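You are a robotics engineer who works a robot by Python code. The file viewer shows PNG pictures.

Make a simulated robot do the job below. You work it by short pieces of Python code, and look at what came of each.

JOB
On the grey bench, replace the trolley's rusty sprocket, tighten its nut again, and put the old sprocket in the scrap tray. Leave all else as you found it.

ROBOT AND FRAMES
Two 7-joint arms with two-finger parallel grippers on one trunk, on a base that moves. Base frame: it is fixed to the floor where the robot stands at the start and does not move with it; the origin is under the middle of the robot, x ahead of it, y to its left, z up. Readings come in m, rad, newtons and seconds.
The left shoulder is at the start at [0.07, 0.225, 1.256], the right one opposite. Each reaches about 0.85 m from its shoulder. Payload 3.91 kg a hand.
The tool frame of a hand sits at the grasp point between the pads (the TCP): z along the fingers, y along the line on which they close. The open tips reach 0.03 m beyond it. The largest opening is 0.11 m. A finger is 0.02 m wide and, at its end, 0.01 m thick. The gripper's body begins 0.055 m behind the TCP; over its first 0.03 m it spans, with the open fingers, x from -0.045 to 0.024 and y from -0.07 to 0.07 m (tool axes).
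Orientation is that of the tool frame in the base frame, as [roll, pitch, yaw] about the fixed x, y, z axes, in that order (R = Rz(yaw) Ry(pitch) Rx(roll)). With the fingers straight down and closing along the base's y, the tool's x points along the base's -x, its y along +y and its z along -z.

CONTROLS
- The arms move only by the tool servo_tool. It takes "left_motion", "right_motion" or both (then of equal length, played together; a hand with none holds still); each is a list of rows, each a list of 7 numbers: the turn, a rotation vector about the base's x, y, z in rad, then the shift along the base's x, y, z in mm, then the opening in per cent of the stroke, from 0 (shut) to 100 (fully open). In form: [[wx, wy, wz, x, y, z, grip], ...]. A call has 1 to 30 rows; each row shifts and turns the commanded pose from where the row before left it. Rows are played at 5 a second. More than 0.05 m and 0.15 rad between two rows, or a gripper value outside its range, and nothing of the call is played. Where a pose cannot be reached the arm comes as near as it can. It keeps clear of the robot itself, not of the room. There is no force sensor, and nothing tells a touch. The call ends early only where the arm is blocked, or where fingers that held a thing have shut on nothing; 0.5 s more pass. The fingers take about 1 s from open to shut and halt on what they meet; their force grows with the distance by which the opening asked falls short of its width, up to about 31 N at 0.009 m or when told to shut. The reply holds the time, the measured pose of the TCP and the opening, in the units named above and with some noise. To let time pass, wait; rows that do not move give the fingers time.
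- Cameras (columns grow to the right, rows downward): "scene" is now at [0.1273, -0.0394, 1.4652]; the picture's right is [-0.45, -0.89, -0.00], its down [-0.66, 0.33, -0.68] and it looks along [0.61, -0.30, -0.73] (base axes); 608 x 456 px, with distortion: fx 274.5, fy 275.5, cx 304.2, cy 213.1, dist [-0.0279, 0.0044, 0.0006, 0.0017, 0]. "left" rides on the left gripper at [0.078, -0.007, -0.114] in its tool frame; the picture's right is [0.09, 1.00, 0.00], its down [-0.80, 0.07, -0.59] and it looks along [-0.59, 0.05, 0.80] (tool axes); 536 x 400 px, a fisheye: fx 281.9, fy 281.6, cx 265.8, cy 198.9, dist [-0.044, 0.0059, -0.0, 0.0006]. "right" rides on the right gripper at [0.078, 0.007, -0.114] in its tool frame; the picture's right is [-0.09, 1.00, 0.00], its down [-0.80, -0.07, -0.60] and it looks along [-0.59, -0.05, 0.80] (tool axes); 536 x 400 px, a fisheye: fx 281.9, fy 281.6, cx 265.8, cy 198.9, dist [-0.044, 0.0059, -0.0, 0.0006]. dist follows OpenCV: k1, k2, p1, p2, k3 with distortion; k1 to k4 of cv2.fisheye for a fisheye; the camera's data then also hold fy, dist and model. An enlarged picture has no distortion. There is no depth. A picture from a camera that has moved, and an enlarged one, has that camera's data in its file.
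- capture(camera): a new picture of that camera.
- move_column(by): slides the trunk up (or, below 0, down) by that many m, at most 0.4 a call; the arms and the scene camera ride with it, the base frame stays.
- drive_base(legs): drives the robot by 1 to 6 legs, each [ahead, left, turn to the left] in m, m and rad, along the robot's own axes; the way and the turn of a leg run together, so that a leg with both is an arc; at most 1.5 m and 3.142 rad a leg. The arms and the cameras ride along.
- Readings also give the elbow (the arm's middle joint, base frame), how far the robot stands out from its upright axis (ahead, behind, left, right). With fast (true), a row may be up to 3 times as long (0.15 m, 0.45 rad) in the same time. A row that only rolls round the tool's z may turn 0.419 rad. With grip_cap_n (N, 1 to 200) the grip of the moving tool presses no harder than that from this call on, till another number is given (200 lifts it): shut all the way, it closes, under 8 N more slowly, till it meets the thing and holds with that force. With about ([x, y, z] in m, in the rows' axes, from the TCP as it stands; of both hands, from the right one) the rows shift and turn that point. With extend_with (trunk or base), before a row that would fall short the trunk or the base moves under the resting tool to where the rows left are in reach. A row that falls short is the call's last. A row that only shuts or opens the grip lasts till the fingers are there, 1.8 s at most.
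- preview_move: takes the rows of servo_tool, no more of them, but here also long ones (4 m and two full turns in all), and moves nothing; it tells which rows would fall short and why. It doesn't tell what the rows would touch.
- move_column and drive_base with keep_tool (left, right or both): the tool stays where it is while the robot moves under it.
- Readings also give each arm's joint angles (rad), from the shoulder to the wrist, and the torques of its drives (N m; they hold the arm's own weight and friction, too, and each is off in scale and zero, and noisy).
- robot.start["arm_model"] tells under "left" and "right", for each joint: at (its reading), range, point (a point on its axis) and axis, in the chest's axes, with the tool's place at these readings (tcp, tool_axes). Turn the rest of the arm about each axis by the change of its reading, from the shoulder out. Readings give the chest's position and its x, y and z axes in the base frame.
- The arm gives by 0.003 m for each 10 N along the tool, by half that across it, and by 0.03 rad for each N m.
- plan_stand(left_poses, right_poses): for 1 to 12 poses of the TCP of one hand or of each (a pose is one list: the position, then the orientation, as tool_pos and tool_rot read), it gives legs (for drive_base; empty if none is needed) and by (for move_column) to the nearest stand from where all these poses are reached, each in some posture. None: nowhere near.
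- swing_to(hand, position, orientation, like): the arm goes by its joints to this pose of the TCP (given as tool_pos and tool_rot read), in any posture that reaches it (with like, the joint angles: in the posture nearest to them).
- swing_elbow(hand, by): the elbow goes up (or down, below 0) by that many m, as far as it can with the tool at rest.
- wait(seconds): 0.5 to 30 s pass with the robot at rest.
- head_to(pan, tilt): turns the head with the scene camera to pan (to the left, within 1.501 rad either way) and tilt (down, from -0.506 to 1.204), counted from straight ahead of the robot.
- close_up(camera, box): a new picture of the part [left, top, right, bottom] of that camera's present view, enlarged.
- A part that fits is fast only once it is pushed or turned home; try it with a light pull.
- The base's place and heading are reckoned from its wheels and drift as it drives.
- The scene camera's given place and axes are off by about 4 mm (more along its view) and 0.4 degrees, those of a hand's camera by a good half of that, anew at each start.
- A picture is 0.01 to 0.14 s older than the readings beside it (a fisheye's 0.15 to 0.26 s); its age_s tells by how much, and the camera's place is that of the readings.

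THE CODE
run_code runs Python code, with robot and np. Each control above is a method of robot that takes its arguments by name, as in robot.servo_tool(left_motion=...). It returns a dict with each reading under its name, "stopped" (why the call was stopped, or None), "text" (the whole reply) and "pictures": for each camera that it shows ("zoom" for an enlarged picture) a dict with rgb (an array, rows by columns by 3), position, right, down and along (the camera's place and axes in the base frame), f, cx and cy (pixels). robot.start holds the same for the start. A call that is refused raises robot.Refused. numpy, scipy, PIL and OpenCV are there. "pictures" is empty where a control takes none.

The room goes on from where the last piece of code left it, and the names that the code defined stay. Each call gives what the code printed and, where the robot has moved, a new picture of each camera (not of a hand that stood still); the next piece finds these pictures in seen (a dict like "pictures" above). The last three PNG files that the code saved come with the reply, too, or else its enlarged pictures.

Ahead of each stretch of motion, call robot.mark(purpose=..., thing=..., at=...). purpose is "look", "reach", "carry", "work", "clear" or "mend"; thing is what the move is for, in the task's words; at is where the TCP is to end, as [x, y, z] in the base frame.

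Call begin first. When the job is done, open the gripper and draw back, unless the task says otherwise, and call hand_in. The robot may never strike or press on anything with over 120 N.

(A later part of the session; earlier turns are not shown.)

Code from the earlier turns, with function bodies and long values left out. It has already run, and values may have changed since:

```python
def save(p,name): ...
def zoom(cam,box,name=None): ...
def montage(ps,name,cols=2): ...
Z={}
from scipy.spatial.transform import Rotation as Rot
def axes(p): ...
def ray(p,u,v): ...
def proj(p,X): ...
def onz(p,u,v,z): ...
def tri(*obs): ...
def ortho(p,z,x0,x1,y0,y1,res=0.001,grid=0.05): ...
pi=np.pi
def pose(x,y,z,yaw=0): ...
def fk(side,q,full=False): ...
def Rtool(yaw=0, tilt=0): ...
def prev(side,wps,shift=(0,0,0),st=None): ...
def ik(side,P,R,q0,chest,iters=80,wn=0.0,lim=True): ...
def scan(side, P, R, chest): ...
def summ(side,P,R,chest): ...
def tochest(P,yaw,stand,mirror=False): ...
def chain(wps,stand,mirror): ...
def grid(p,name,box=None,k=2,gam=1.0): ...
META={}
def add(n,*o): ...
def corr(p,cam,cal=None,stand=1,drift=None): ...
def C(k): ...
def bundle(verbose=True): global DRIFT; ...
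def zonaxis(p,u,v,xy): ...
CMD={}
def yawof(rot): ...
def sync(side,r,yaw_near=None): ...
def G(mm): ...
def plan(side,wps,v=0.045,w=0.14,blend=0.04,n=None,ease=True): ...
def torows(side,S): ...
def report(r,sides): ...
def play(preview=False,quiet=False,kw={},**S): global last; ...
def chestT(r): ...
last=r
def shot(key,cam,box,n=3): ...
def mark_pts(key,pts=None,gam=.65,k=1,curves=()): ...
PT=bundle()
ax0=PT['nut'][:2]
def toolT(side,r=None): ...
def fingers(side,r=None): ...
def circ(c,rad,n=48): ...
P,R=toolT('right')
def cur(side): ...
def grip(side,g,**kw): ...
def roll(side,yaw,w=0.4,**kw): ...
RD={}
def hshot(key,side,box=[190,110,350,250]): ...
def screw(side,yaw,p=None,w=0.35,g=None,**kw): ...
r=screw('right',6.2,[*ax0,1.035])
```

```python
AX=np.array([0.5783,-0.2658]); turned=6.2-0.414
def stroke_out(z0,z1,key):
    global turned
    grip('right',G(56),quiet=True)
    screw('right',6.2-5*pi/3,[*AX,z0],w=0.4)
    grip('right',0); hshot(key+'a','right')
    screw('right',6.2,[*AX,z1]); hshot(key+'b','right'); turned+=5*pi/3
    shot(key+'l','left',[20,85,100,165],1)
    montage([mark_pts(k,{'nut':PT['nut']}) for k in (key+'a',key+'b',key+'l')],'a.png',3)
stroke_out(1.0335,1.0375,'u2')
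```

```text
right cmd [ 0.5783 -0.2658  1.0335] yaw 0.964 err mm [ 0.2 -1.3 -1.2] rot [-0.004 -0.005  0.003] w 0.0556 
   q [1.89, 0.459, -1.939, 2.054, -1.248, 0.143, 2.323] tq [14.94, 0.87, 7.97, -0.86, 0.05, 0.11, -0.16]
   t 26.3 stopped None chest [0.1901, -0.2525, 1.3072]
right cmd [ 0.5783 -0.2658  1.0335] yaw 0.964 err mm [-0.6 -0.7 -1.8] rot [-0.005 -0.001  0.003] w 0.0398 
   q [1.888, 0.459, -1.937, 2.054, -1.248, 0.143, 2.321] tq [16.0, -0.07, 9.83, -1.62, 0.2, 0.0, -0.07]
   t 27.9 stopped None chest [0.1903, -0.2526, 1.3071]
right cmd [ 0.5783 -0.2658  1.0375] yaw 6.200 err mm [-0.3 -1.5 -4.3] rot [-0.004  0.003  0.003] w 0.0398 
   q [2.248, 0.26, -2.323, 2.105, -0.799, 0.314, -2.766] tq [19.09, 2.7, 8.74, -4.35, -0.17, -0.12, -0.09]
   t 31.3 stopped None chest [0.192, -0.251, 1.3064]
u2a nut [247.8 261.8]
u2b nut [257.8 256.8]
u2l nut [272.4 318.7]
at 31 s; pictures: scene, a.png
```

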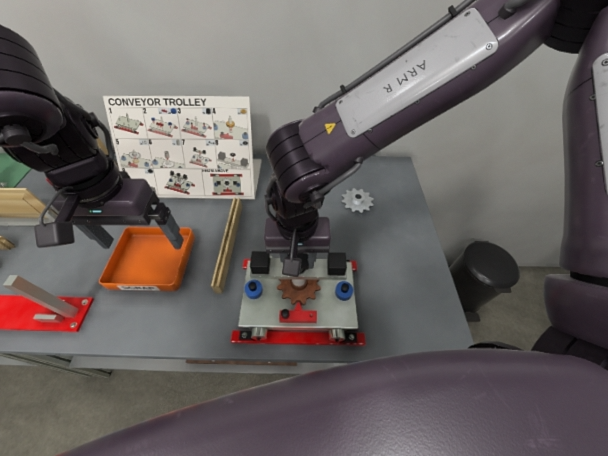

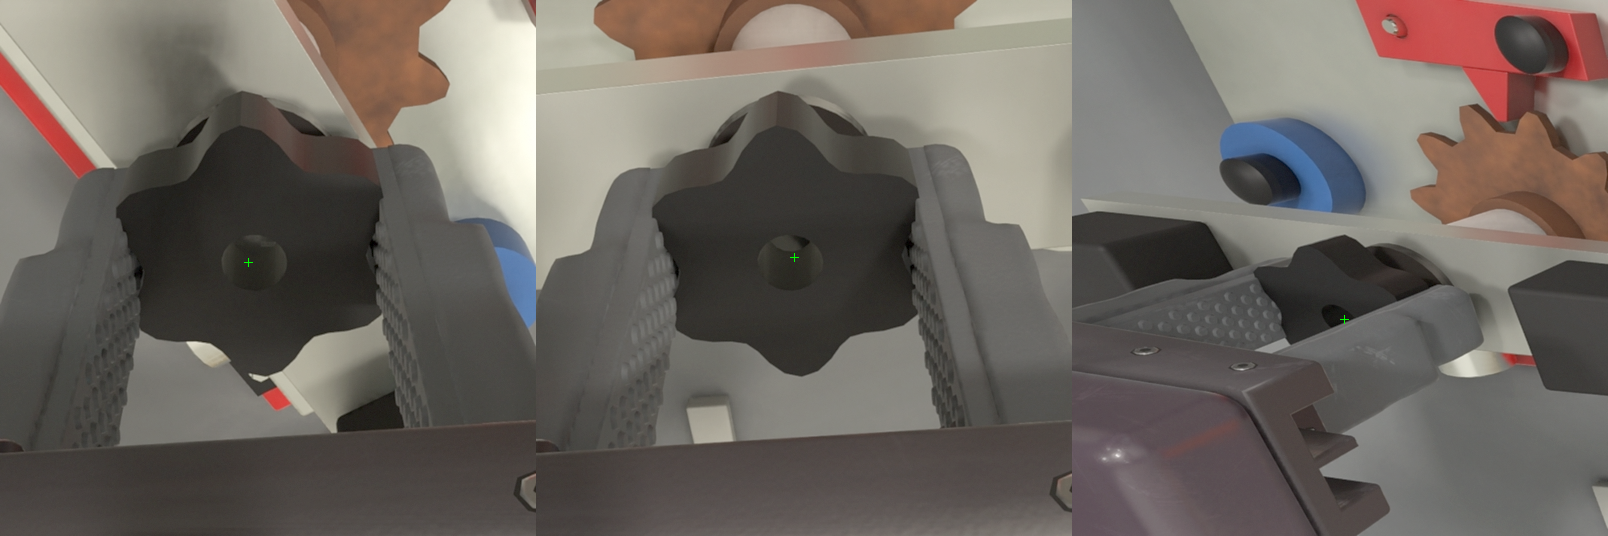

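```python
stroke_out(1.0352,1.0390,'u3'); print(turned/2/pi)
```

```text
right cmd [ 0.5783 -0.2658  1.0352] yaw 0.964 err mm [-0.4  0.7  1. ] rot [-0.003 -0.005 -0.   ] w 0.0558 
   q [1.941, 0.445, -1.979, 2.065, -1.204, 0.175, 2.34] tq [14.55, 0.41, 7.54, -1.6, 0.06, 0.14, -0.16]
   t 35.7 stopped None chest [0.1906, -0.2505, 1.3045]
right cmd [ 0.5783 -0.2658  1.0352] yaw 0.964 err mm [ 0.5 -0.1  0.4] rot [-0.003 -0.001 -0.003] w 0.0397 
   q [1.939, 0.445, -1.979, 2.063, -1.204, 0.175, 2.339] tq [15.09, 0.36, 8.0, -1.34, -0.19, 0.08, -0.15]
   t 36.7 stopped None chest [0.1908, -0.2504, 1.3045]
right cmd [ 0.5783 -0.2658  1.039 ] yaw 6.200 err mm [ 0.7 -0.4 -2.2] rot [-0.005  0.002  0.002] w 0.0397 
   q [2.269, 0.251, -2.33, 2.107, -0.785, 0.33, -2.759] tq [17.6, 2.35, 8.68, -4.81, 0.25, -0.13, -0.09]
   t 40.1 stopped None chest [0.1913, -0.2512, 1.3063]
u3a nut [246.4 251.2]
u3b nut [251.6 247.2]
u3l nut [273.8 318.5]
2.587537167396373
at 40 s; pictures: scene, right, a.png
```

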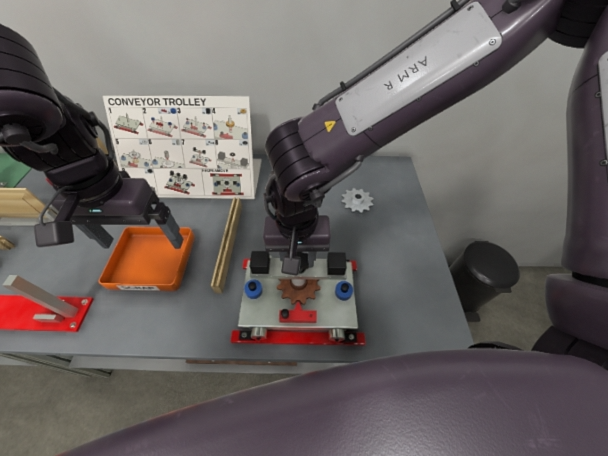

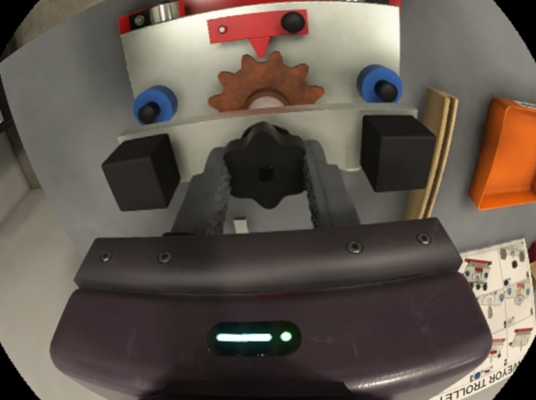

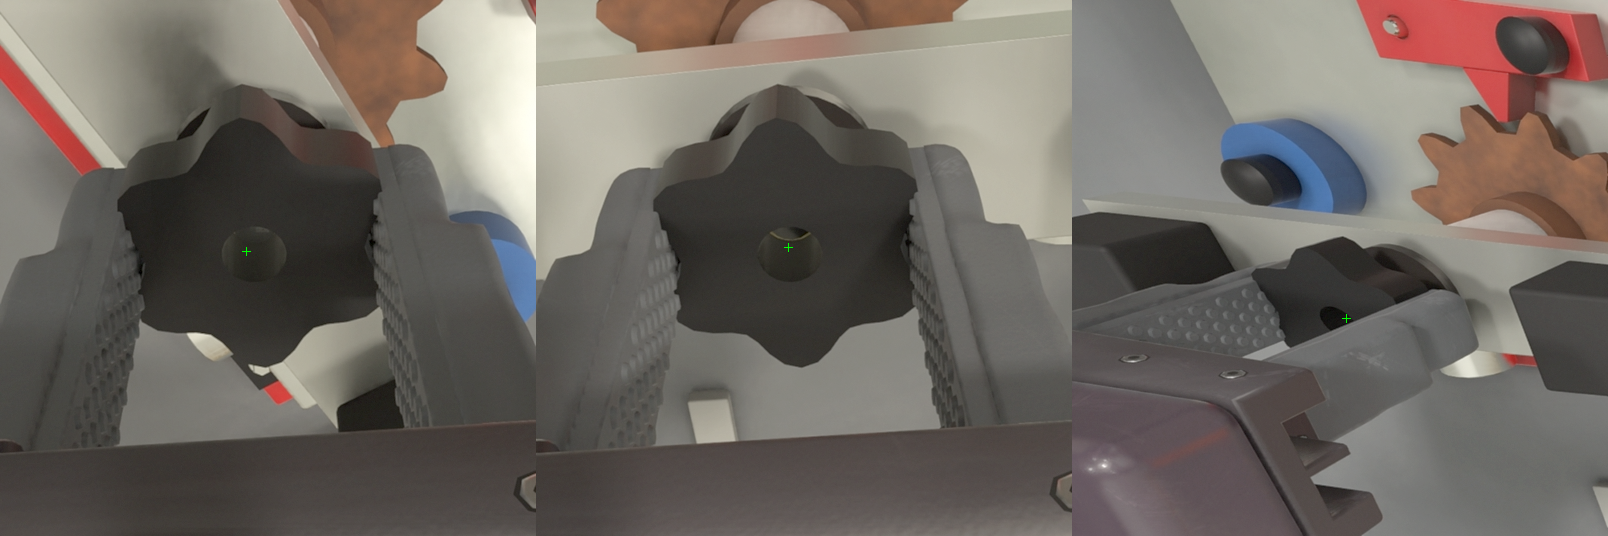

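```python
stroke_out(1.0352,1.0395,'u4'); print(turned/2/pi)
```

```text
right cmd [ 0.5783 -0.2658  1.0352] yaw 0.964 err mm [-0.1  1.4 -0.8] rot [-0.    -0.004 -0.001] w 0.0556 
   q [1.906, 0.454, -1.948, 2.058, -1.234, 0.154, 2.332] tq [14.27, 0.98, 7.94, -1.48, -0.06, 0.03, -0.09]
   t 44.3 stopped None chest [0.1902, -0.2519, 1.3055]
right cmd [ 0.5783 -0.2658  1.0352] yaw 0.964 err mm [-0.1  1.1 -0.9] rot [-0.001 -0.004 -0.002] w 0.0395 
   q [1.904, 0.452, -1.946, 2.056, -1.237, 0.155, 2.334] tq [13.67, -0.32, 8.05, -0.52, 0.56, 0.43, -0.07]
   t 45.6 stopped None chest [0.1905, -0.2524, 1.3055]
right cmd [ 0.5783 -0.2658  1.0395] yaw 6.200 err mm [ 0.7 -0.1 -3.3] rot [-0.004 -0.001 -0.003] w 0.0395 
   q [2.244, 0.276, -2.306, 2.107, -0.822, 0.314, -2.768] tq [17.31, 2.5, 8.66, -2.8, 0.23, 0.49, -0.19]
   t 49.1 stopped None chest [0.1921, -0.2509, 1.3055]
u4a nut [246.7 236.8]
u4b nut [260.6 241.5]
u4l nut [274.6 314.8]
3.420870500729707
at 49 s; pictures: scene, a.png
```

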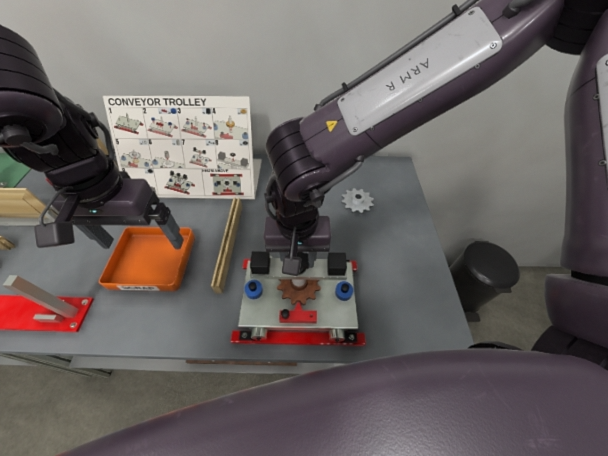

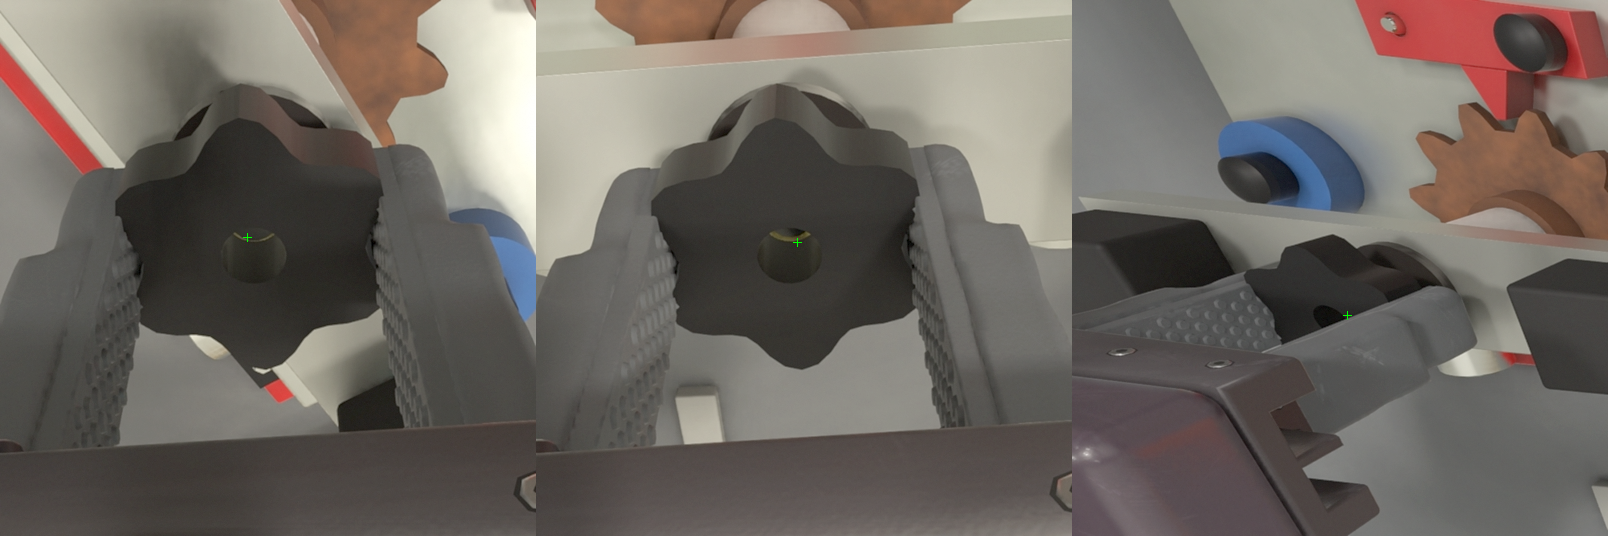

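```python
def line(side,p=None,yaw=None,g=None,n=1,**kw):
    s=cur(side); e=s.copy()
    if p is not None: e[:3]=p
    if yaw is not None: e[3]=yaw
    if g is not None: e[4]=g
    return play(**{side:[s+(e-s)*i/n for i in range(1,n+1)]},**kw)
r=line('right',[*AX,1.0425],n=2); hshot('u4c','right')
montage([mark_pts(k,{'nut':PT['nut']}) for k in ('u4b','u4c')],'a.png',2)
```

```text
right cmd [ 0.5783 -0.2658  1.0425] yaw 6.200 err mm [ 0.7 -0.2 -6.3] rot [-0.004  0.    -0.003] w 0.0395 
   q [2.246, 0.276, -2.304, 2.11, -0.824, 0.312, -2.766] tq [19.61, 3.4, 9.93, -3.28, -0.21, 0.68, -0.09]
   t 49.7 stopped None chest [0.1934, -0.251, 1.3056]
u4b nut [260.6 241.5]
u4c nut [260.5 241.9]
at 50 s; pictures: scene, a.png
```

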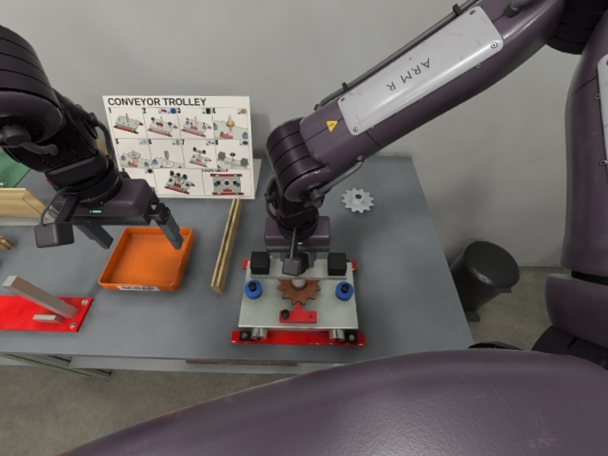

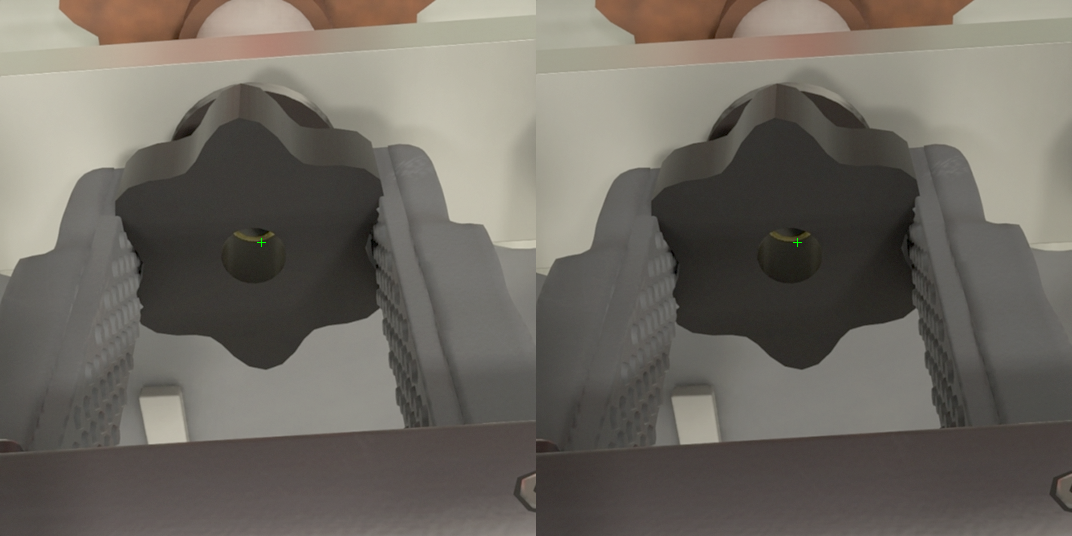

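```python
def stroke_out(z0,z1,key):
    global turned
    line('right',[*AX,z0],g=G(56),quiet=True)
    if last['right_gripper_width']<0.052: grip('right',G(56),quiet=True)
    assert last['right_gripper_width']>0.052
    screw('right',6.2-5*pi/3,[*AX,z0],w=0.4)
    grip('right',0); hshot(key+'a','right')
    screw('right',6.2,[*AX,z1]); hshot(key+'b','right'); turned+=5*pi/3
    shot(key+'l','left',[20,85,100,165],1)
    montage([mark_pts(k,{'nut':PT['nut']}) for k in (key+'a',key+'b',key+'l')],'a.png',3)
stroke_out(1.0372,1.0412,'u5'); print(turned/2/pi)
```

```text
right cmd [ 0.5783 -0.2658  1.0372] yaw 0.964 err mm [0.5 0.  0. ] rot [-0.002 -0.005 -0.001] w 0.0557 
   q [1.934, 0.45, -1.965, 2.065, -1.218, 0.171, 2.339] tq [14.8, 0.07, 7.77, -0.99, 0.07, 0.13, -0.17]
   t 53.9 stopped None chest [0.1909, -0.251, 1.3059]
right cmd [ 0.5783 -0.2658  1.0372] yaw 0.964 err mm [ 0.7  0.3 -0.2] rot [-0.004 -0.004 -0.001] w 0.0397 
   q [1.934, 0.449, -1.963, 2.065, -1.222, 0.171, 2.342] tq [14.2, 0.48, 7.95, -0.36, 0.02, 0.65, -0.13]
   t 55.1 stopped None chest [0.1922, -0.2515, 1.3056]
right cmd [ 0.5783 -0.2658  1.0412] yaw 6.200 err mm [ 1.  -0.2  0.1] rot [-0.008 -0.003  0.001] w 0.0397 
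   q [2.271, 0.265, -2.311, 2.108, -0.812, 0.335, -2.763] tq [13.9, 1.07, 6.27, -2.68, 0.13, 0.23, -0.06]
   t 58.5 stopped None chest [0.1898, -0.2509, 1.3053]
u5a nut [248.2 236.8]
u5b nut [255.  222.1]
u5l nut [272.8 320.8]
4.25420383406304
at 59 s; pictures: scene, right, a.png
```

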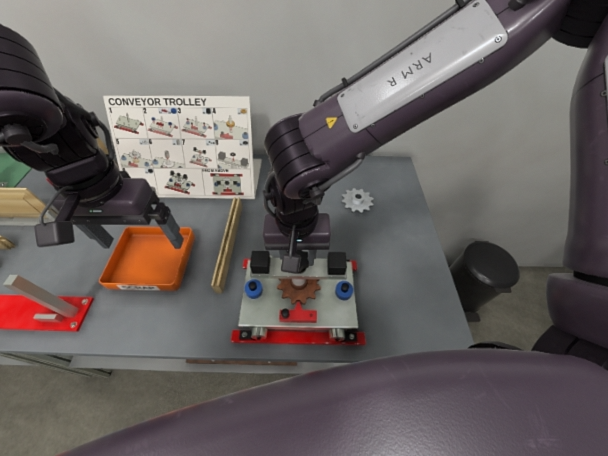

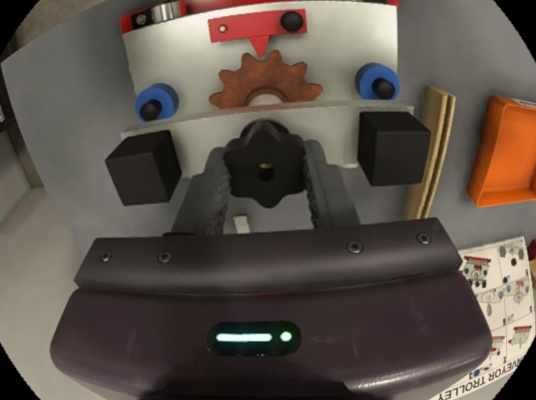

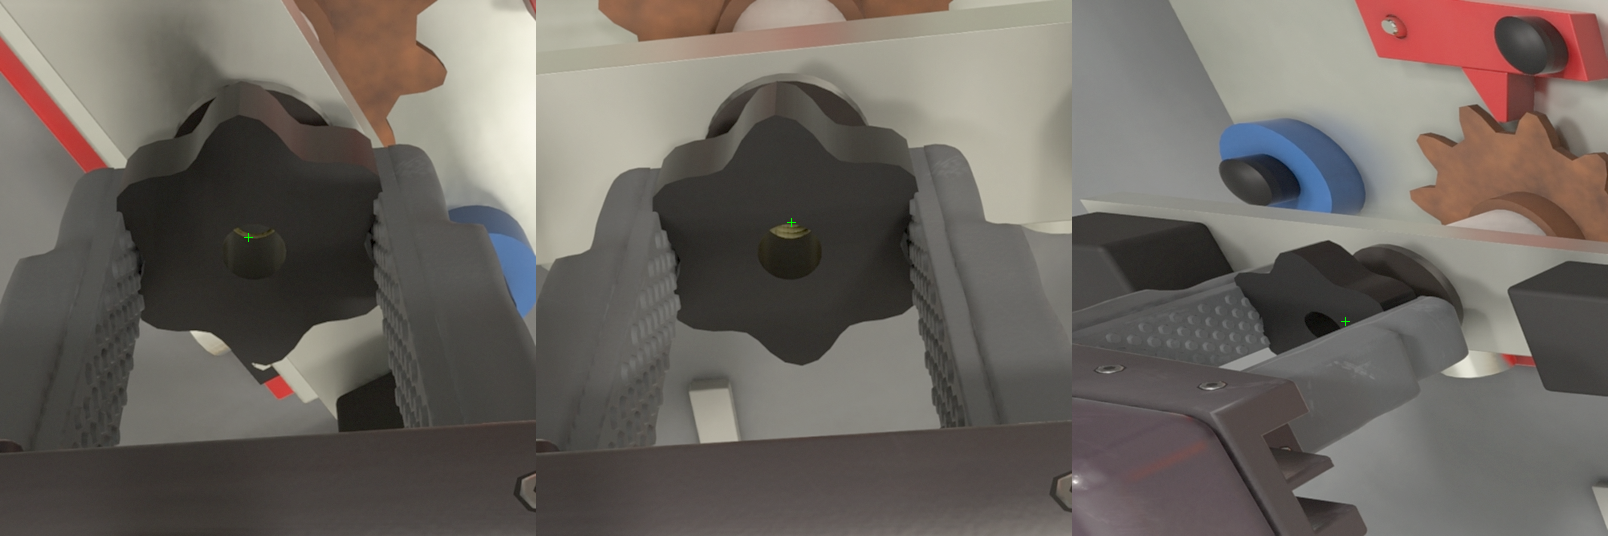

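```python
NUTFREE=last
def addnut(k,u,v,turns):
    p=dict(Z[k]);p['position']=p['position']-[0,0,turns*0.0015];Z[k+'_']=p;META[k+'_']=META[k];add('nut',(k+'_',u,v))
addnut('n0',253.5,255,0);addnut('n1',253.5,255,.318);addnut('n2',253.5,255,.618);addnut('n3',253.5,255.5,.92)
addnut('u2a',254,262.5,.92);addnut('u2b',254,262.5,1.754);addnut('u3a',254,254,1.754);addnut('u3b',254,254,2.59);addnut('u4a',253.5,255.5,2.59);addnut('u4b',253.5,255.5,3.42);addnut('u5a',254,251.5,3.42)
add('pin',('n1',506,186),('r6',61,242));add('pFL',('r6',433,396));add('tip',('r6',94,373))
PT=bundle()
NP=np.array([0.56,-0.53])
robot.mark(purpose='carry',thing="trolley's nut",at=[.56,-.53,.888])
r=play(right=plan('right',[([*AX,1.055],None,None,0.008),([*AX,1.085],None,None,0.025)]))
hshot('v1','right',[200,70,340,210]);shot('v1l','left',[10,85,100,165],1);shot('v1s','scene',[262,235,332,288],1)
montage([mark_pts(k,{'stud':PT['nut']-[0,0,.012]}) for k in ('v1','v1l','v1s')],'a.png',3)
```

```text
scene [-0.4836  2.3768 -6.2764  1.5581  1.5031 -0.4223]
left [-1.2555 -0.279  -0.6543 -1.0404 -1.5661 -1.6986]
right [-0.1795  0.8581  3.0639  3.7491 -4.6412  3.134 ]
drift [ 0.4447 -0.2516 -3.3268] rms 0.5962170424713289
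barFL [ 0.5689 -0.1649  0.9921] []
barFR [ 0.5475 -0.3636  0.9903] []
boltL [ 0.4862 -0.137   0.8771] []
boltR [ 0.4596 -0.3713  0.875 ] []
bs1 [ 0.1575 -0.1651  0.2785] []
bs2 [ 0.2198 -0.0676  0.278 ] []
bs3 [ 0.0568 -0.2183  0.2782] []
new [ 0.8639 -0.4779  0.8709] []
nt1 [ 0.8653 -0.5304  0.8536] []
nt2 [ 0.8614 -0.4246  0.8577] []
nt3 [ 0.8121 -0.4784  0.8556] []
nut [ 0.5783 -0.2662  1.0201] [('r5', np.float64(1.9)), ('n2_', np.float64(2.7)), ('n3_', np.float64(1.7)), ('u3a_', np.float64(1.5)), ('u3b_', np.float64(2.5)), ('u4a_', np.float64(2.9)), ('u4b_', np.float64(2.1))]
pBR [ 0.6261 -0.4032  0.8953] [('t2', np.float64(2.6))]
pFL [ 0.4996 -0.1271  0.8987] []
pFR [ 0.4708 -0.3836  0.8971] []
pin [ 0.5009 -0.2856  0.9197] [('n1', np.float64(3.7)), ('r6', np.float64(1.5))]
shR [ 0.4407 -0.5834  0.3107] []
tip [ 0.5326 -0.2608  0.9156] []
right cmd [ 0.5783 -0.2658  1.085 ] yaw 6.200 err mm [ 0.2 -1.8  0.6] rot [-0.007  0.001 -0.004] w 0.0397 
   q [2.372, 0.314, -2.258, 2.129, -0.86, 0.449, -2.766] tq [12.89, 1.13, 6.07, -3.83, -0.01, 0.07, -0.11]
   t 60.0 stopped None chest [0.1899, -0.2514, 1.3053]
v1 stud [264.8 236.7]
v1l stud [336.9 311.5]
v1s stud [315.8 241.5]
at 60 s; pictures: scene, right, a.png
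```

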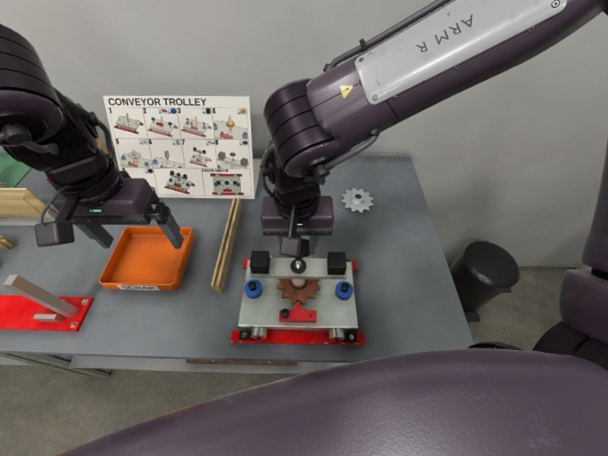

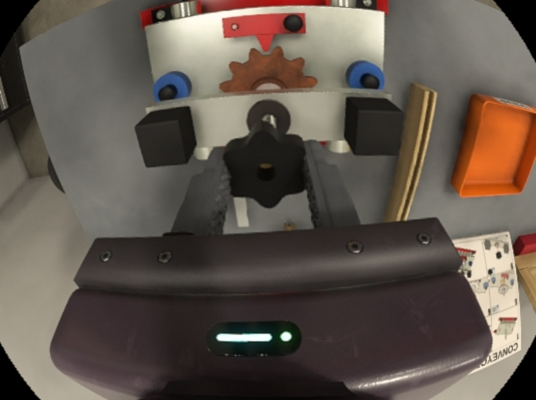

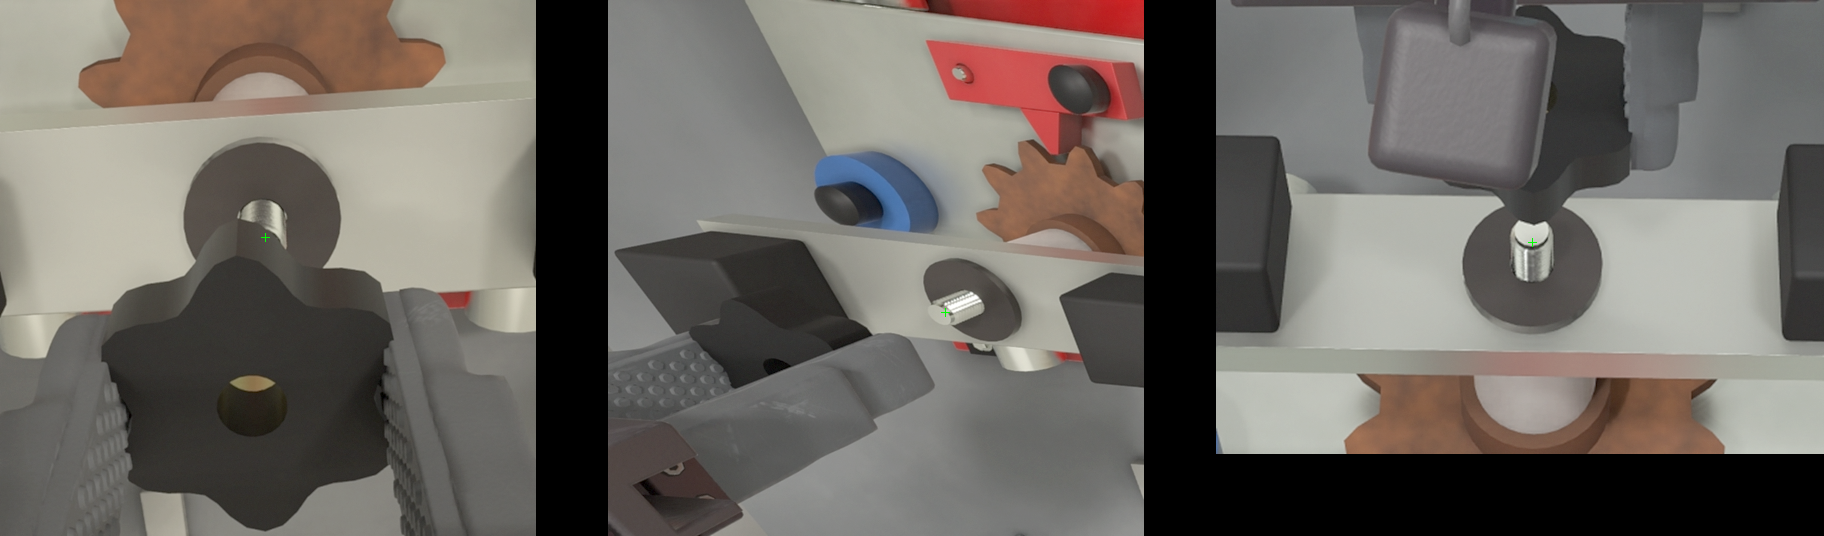

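```python
add('stud',('v1l',331,314),('v1s',315.5,231));add('wash',('v1',262.5,216),('v1s',316.5,262))
YB=-1.676
Sr=plan('right',[([.563,-.47,1.075],5.3,None),([*NP,1.0],4.85,None),([*NP,0.90],4.7,None,0.035)])
Sl=plan('left',[([AX[0],AX[1]+0.04,1.12],YB+0.2,G(70)),([*AX,1.075],YB,G(62))])
print(len(Sr),len(Sl)); play(right=Sr,left=Sl,preview=True)
r=play(right=Sr,left=Sl)
hshot('b1','left',[190,60,350,200]);hshot('b2','left',[120,0,420,230]);hshot('v2','right');shot('v2s','scene',[365,255,455,335],1);shot('b1s','scene',[243,225,353,305],1)
PT=bundle(False);print(PT['stud'],PT['wash'])
montage([mark_pts(k,{n:PT[n] for n in('stud','wash','pin','tip','barFR','barFL')}) for k in ('b1','b2','v2','v2s','b1s')],'a.png',3)
```

```text
14 13
14 every row is in reach
right cmd [ 0.56 -0.53  0.9 ] yaw 4.700 err mm [-0.8  1.2  1.2] rot [0.002 0.008 0.002] w 0.0397 
   q [1.59, 1.351, -2.129, 2.101, -1.094, -0.258, -2.293] tq [8.74, -0.01, 7.16, 2.28, -0.01, 0.05, -0.14]
left cmd [ 0.5783 -0.2658  1.075 ] yaw -1.676 err mm [-1.6  2.1 -0.4] rot [ 0.006 -0.    -0.002] w 0.0607 
   q [2.208, -0.065, -2.063, 1.805, -0.913, 0.499, 1.621] tq [12.64, 5.19, 6.95, -4.92, -0.12, -0.11, -0.1]
   t 64.1 stopped None chest [0.1912, -0.2548, 1.3048]
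[ 0.5786 -0.2661  1.0113] [ 0.5763 -0.2663  1.0013]
b1 stud [279.1 322.5]
b1 wash [268.6 305.9]
b1 pin [ 42. 266.]
b1 tip [130.  185.3]
b2 stud [268.6 352. ]
b2 wash [264.3 345.1]
b2 pin [170.  328.5]
b2 tip [206.6 294.9]
b2 barFR [227.6 458.6]
b2 barFL [245.4 113.4]
b1s stud [298.4 212.6]
b1s wash [299.8 230.8]
b1s tip [299.8 430.1]
b1s barFR [567.4 290.6]
b1s barFL [ 30.7 285.2]
at 64 s; pictures: scene, right, left, a.png
```

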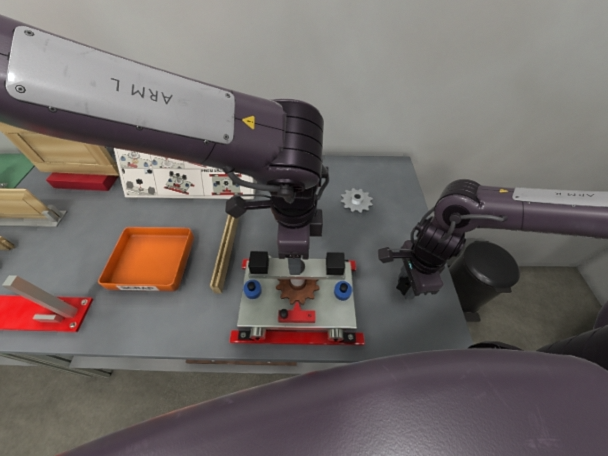

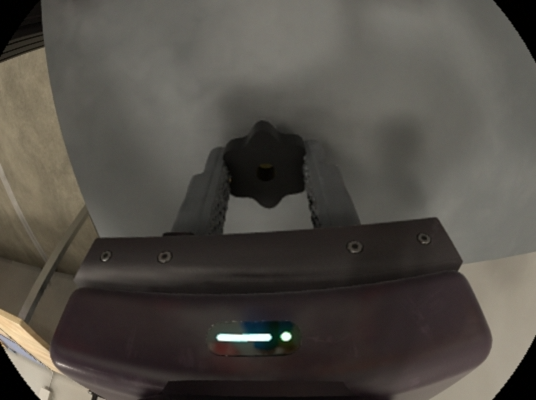

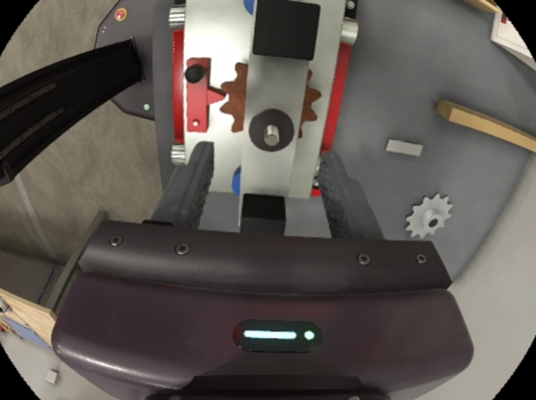

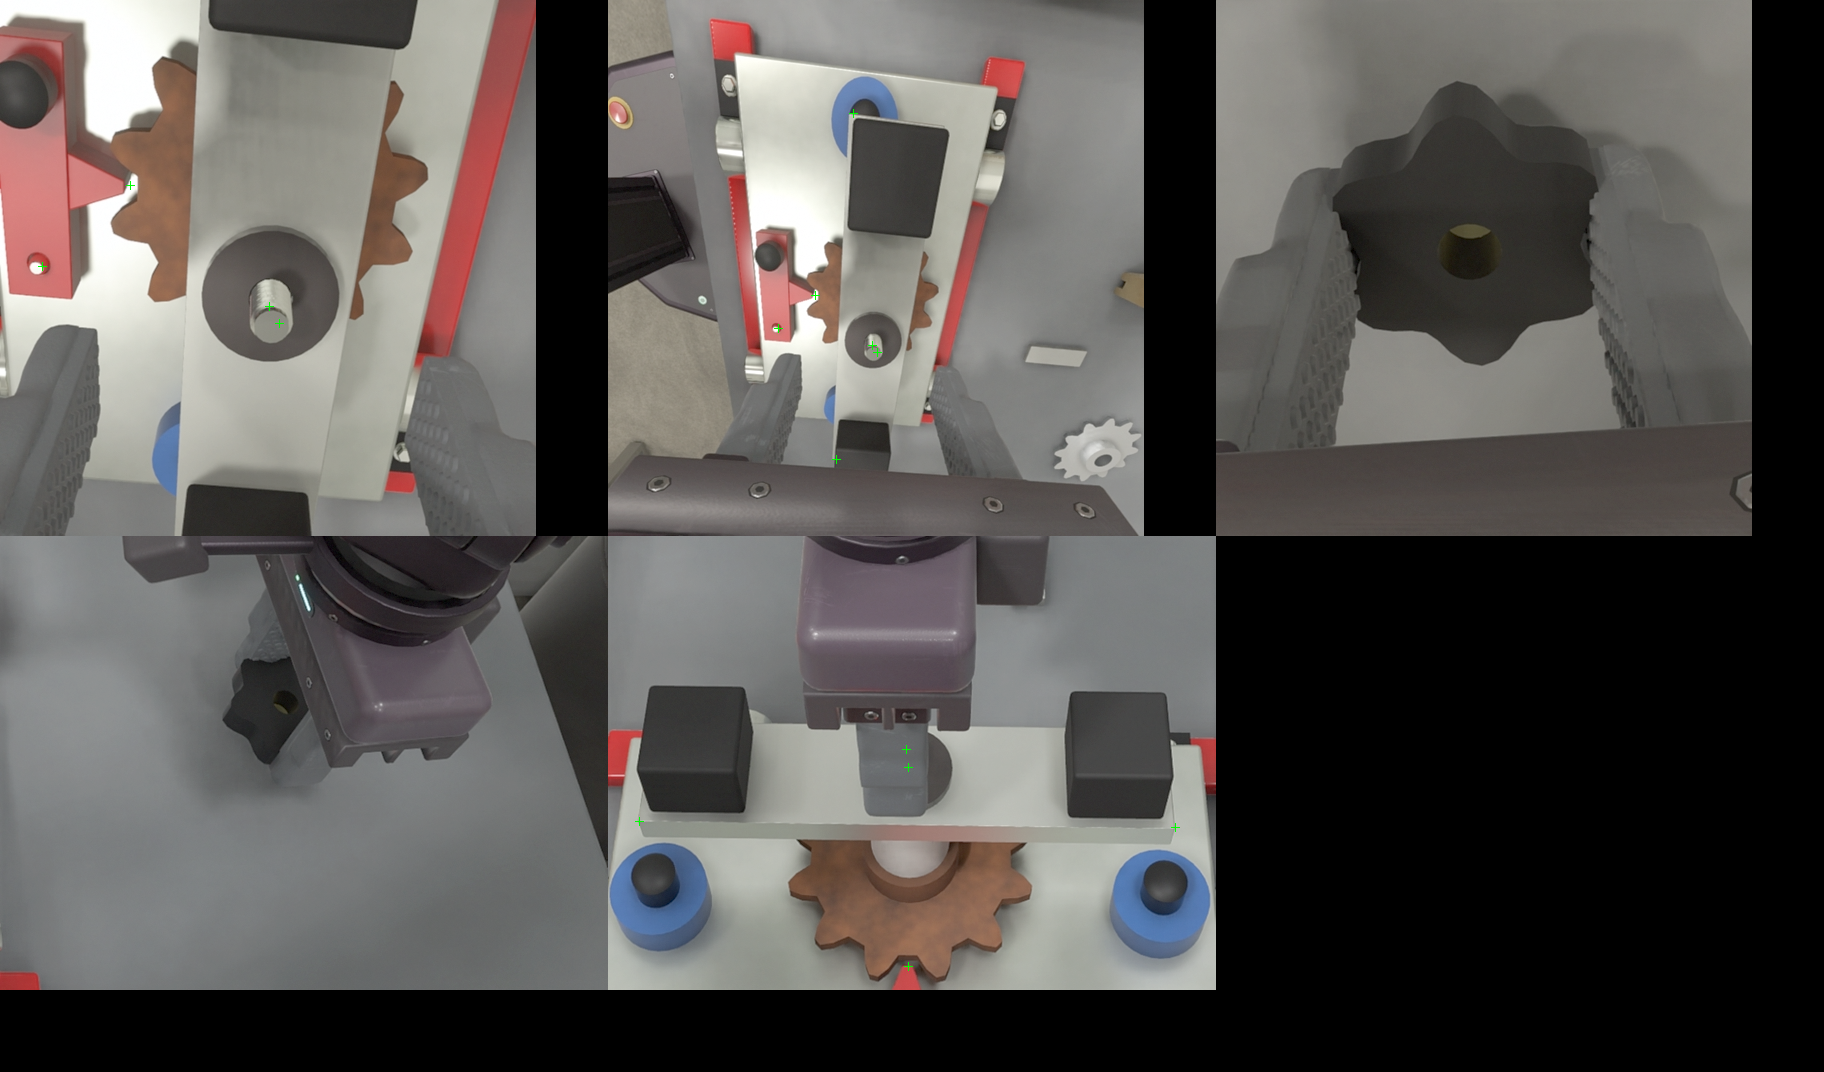

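```python
add('stud',('b1',271.5,322.5));add('wash',('b1',270.5,296),('v1l',364,300));add('pin',('b1',37.5,268));add('tip',('b1',126.5,185));add('pFL',('b2',127,54));add('boltL',('b2',122,85));add('new',('b2',495,459));add('pBR',('b1',385,501))
PT=bundle()
print('stud by left',onz(C('b1'),271.5,322.5,PT['stud'][2]))
zb=0.991
e1=[onz(C('b1'),*uv,zb) for uv in[(199.5,10),(176,520)]];e2=[onz(C('b1'),*uv,zb) for uv in[(395,55),(322,490)]]
for e in (e1,e2): d=e[0]-e[1];print(e,np.degrees(np.arctan2(d[1],d[0])))
robot.mark(purpose='reach',thing="trolley's bar with its washer",at=[float(AX[0]),float(AX[1]),1.01])
Sl=plan('left',[([AX[0]+.0008,AX[1]-.0018,1.011],YB,None,0.015)]);Sr=plan('right',[([*NP,0.887],None,None)],n=len(Sl))
r=play(right=Sr,left=Sl)
hshot('b3','left');hshot('v3','right');shot('v3s','scene',[365,255,455,335],1);shot('b3s','scene',[243,225,353,305],1)
montage([mark_pts(k,{n:PT[n] for n in('stud','wash')},curves=fingers('left') if k[0]=='b' else []) for k in ('b3','v3','b3s','v3s')],'a.png',2)
```

```text
scene [-0.6621  3.2855 -6.2716  2.0385  1.751  -1.0637]
left [-0.0759 -0.178  -1.2261 -1.5087 -2.7277 -0.7076]
right [-0.1212  0.5548  3.1565  4.2028 -4.6594  2.9283]
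drift [-0.008  -1.0083 -2.1182] rms 0.6368450967781989
barFL [ 0.5685 -0.1649  0.9914] []
barFR [ 0.547  -0.3635  0.9903] []
boltL [ 0.4858 -0.1369  0.8763] []
boltR [ 0.4592 -0.3714  0.8747] []
bs1 [ 0.1562 -0.1649  0.275 ] []
bs2 [ 0.2186 -0.0669  0.2744] []
bs3 [ 0.055  -0.2183  0.2744] []
new [ 0.8646 -0.4781  0.8696] []
nt1 [ 0.8652 -0.5306  0.853 ] []
nt2 [ 0.8619 -0.4248  0.8564] []
nt3 [ 0.8122 -0.4786  0.8548] []
nut [ 0.5782 -0.2662  1.0195] [('r5', np.float64(1.9)), ('n2_', np.float64(2.4)), ('n3_', np.float64(1.8)), ('u3a_', np.float64(1.6)), ('u3b_', np.float64(2.6)), ('u4a_', np.float64(2.9)), ('u4b_', np.float64(1.9))]
pBR [ 0.6276 -0.4032  0.8955] [('tr', np.float64(4.3)), ('b1', np.float64(2.3))]
pFL [ 0.499  -0.1273  0.8985] []
pFR [ 0.4704 -0.3837  0.8968] []
pin [ 0.5004 -0.2857  0.9193] [('l4', np.float64(1.5)), ('n1', np.float64(3.8)), ('r6', np.float64(1.7))]
shR [ 0.4401 -0.5831  0.3123] []
stud [ 0.578  -0.2661  1.0113] []
tip [ 0.5323 -0.2608  0.9149] []
wash [ 0.5782 -0.2665  0.9942] []
stud by left [ 0.5778 -0.2661  1.0113]
[array([ 0.5633, -0.205 ,  0.991 ]), array([ 0.5486, -0.3393,  0.991 ])] 83.75780129228279
[array([ 0.6048, -0.2141,  0.991 ]), array([ 0.5928, -0.3287,  0.991 ])] 84.01777772955944
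right cmd [ 0.56  -0.53   0.887] yaw 4.700 err mm [ 1.1  1.1 -0.1] rot [0.002 0.008 0.002] w 0.0397 
   q [1.557, 1.328, -2.142, 2.073, -1.049, -0.269, -2.307] tq [9.22, 0.58, 7.06, 1.96, 0.08, 0.06, -0.17]
left cmd [ 0.5791 -0.2676  1.011 ] yaw -1.676 err mm [-2.3  0.9  1.5] rot [-0.003  0.002 -0.001] w 0.0607 
   q [2.066, -0.117, -2.14, 1.759, -0.866, 0.372, 1.614] tq [12.27, 3.23, 6.56, -4.63, -0.08, 0.12, -0.03]
   t 65.8 stopped None chest [0.1911, -0.2547, 1.3049]
b3 stud [267.8 297.7]
b3 wash [268.1 244.7]
b3s stud [298.7 213. ]
b3s wash [300.7 234. ]
at 66 s; pictures: scene, right, left, a.png
```

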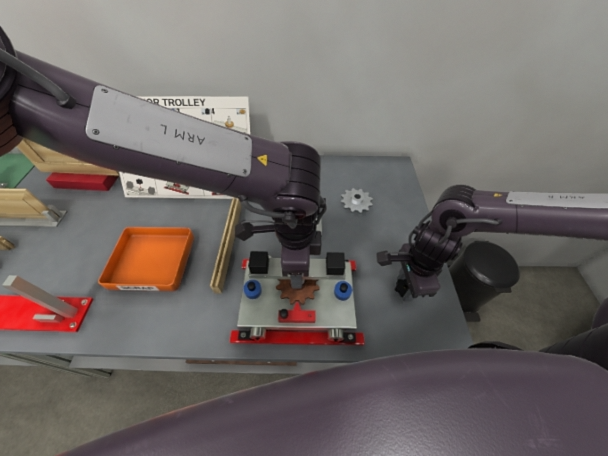

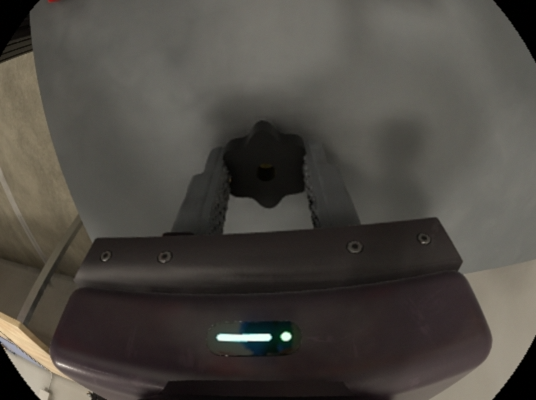

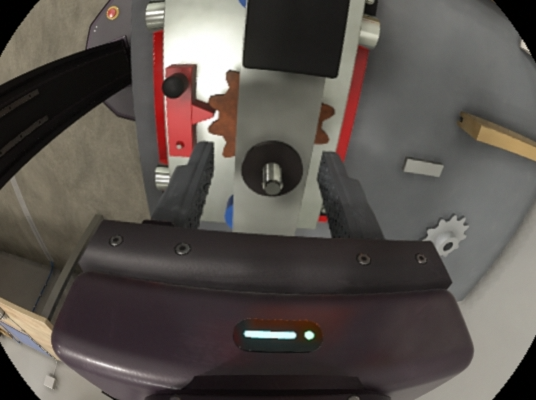

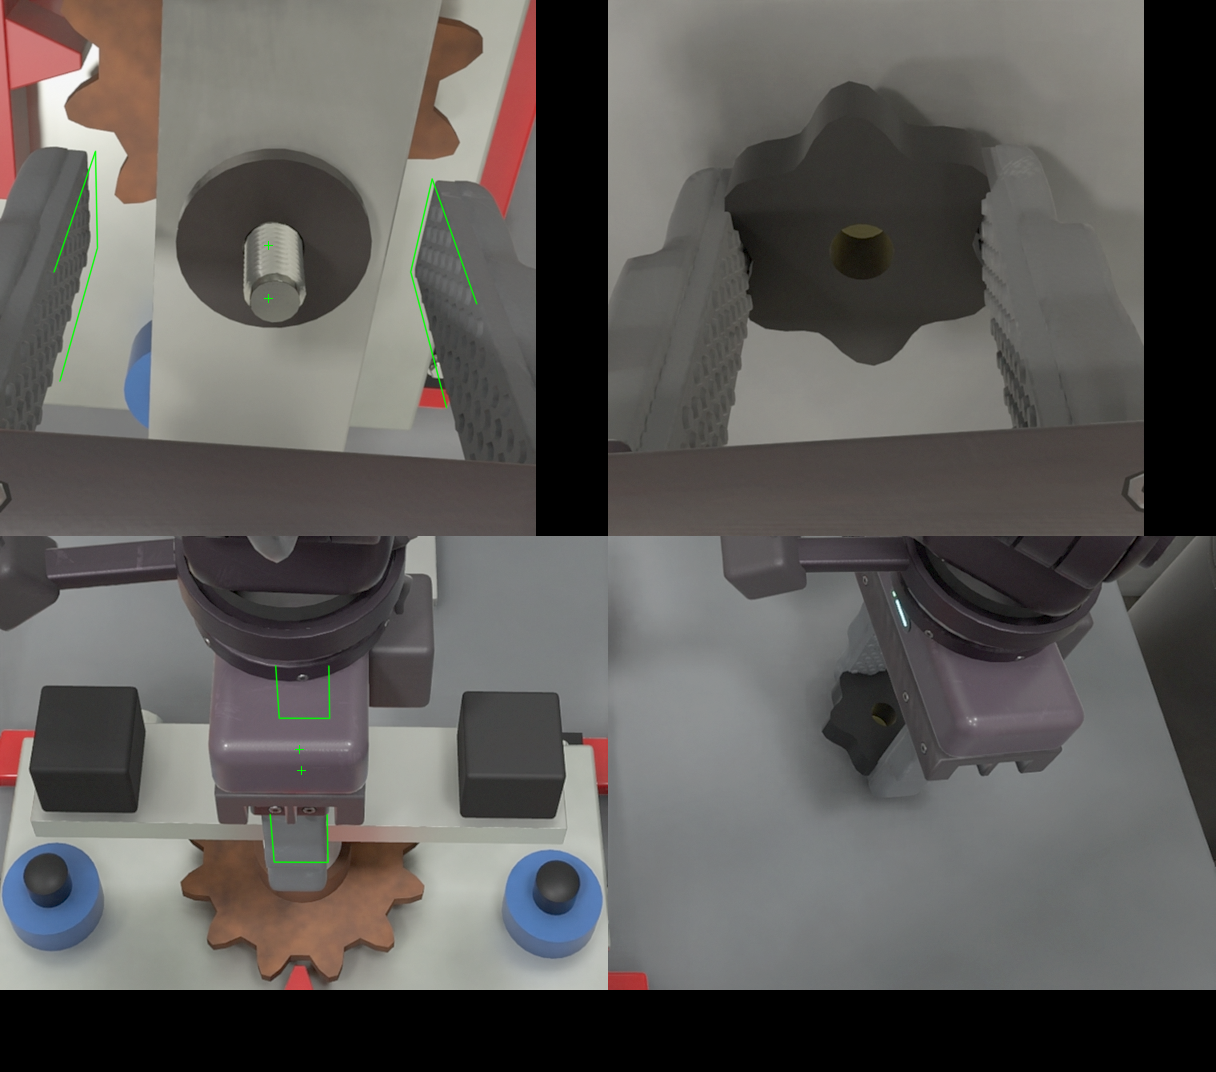

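```python
def seg(side,p=None,yaw=None,g=None,n=1,d=None):
    s=cur(side); e=s.copy()
    if p is not None: e[:3]=p
    if d is not None: e[:3]+=np.array(d)/1000
    if yaw is not None: e[3]=yaw
    if g is not None: e[4]=g
    return [s+(e-s)*i/n for i in range(1,n+1)]
Sl=seg('left',d=[2.4,-0.2,-1.5],g=G(48),n=2); e=Sl[-1].copy();e[4]=0;Sl.append(e)
r=play(left=Sl,right=seg('right',d=[0,0,-3],n=2))
hshot('b4','left');hshot('v4','right');shot('v4s','scene',[365,255,455,335],1);shot('b4s','scene',[243,225,353,305],1)
montage([mark_pts(k,{n:PT[n] for n in('stud','wash')},curves=fingers('left') if k[0]=='b' else []) for k in ('b4','v4','b4s','v4s')],'a.png',2)
```

```text
left cmd [ 0.5815 -0.2678  1.0095] yaw -1.676 err mm [-3.3  1.8  1. ] rot [-0.003  0.004 -0.003] w 0.0422 
   q [2.059, -0.124, -2.145, 1.744, -0.866, 0.379, 1.606] tq [12.52, 4.48, 6.14, -4.14, -0.29, -0.06, -0.04]
right cmd [ 0.56  -0.53   0.884] yaw 4.700 err mm [1.  0.7 2.1] rot [ 0.     0.004 -0.   ] w 0.0397 
   q [1.553, 1.323, -2.14, 2.07, -1.047, -0.272, -2.307] tq [7.14, -0.39, 5.35, 2.19, 0.31, 0.38, -0.11]
   t 67.1 stopped None chest [0.1891, -0.2543, 1.3063]
b4 stud [254.9 298.4]
b4 wash [256.5 244.8]
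b4s stud [298.3 211.4]
b4s wash [300.3 232.5]
at 67 s; pictures: scene, left, a.png
```

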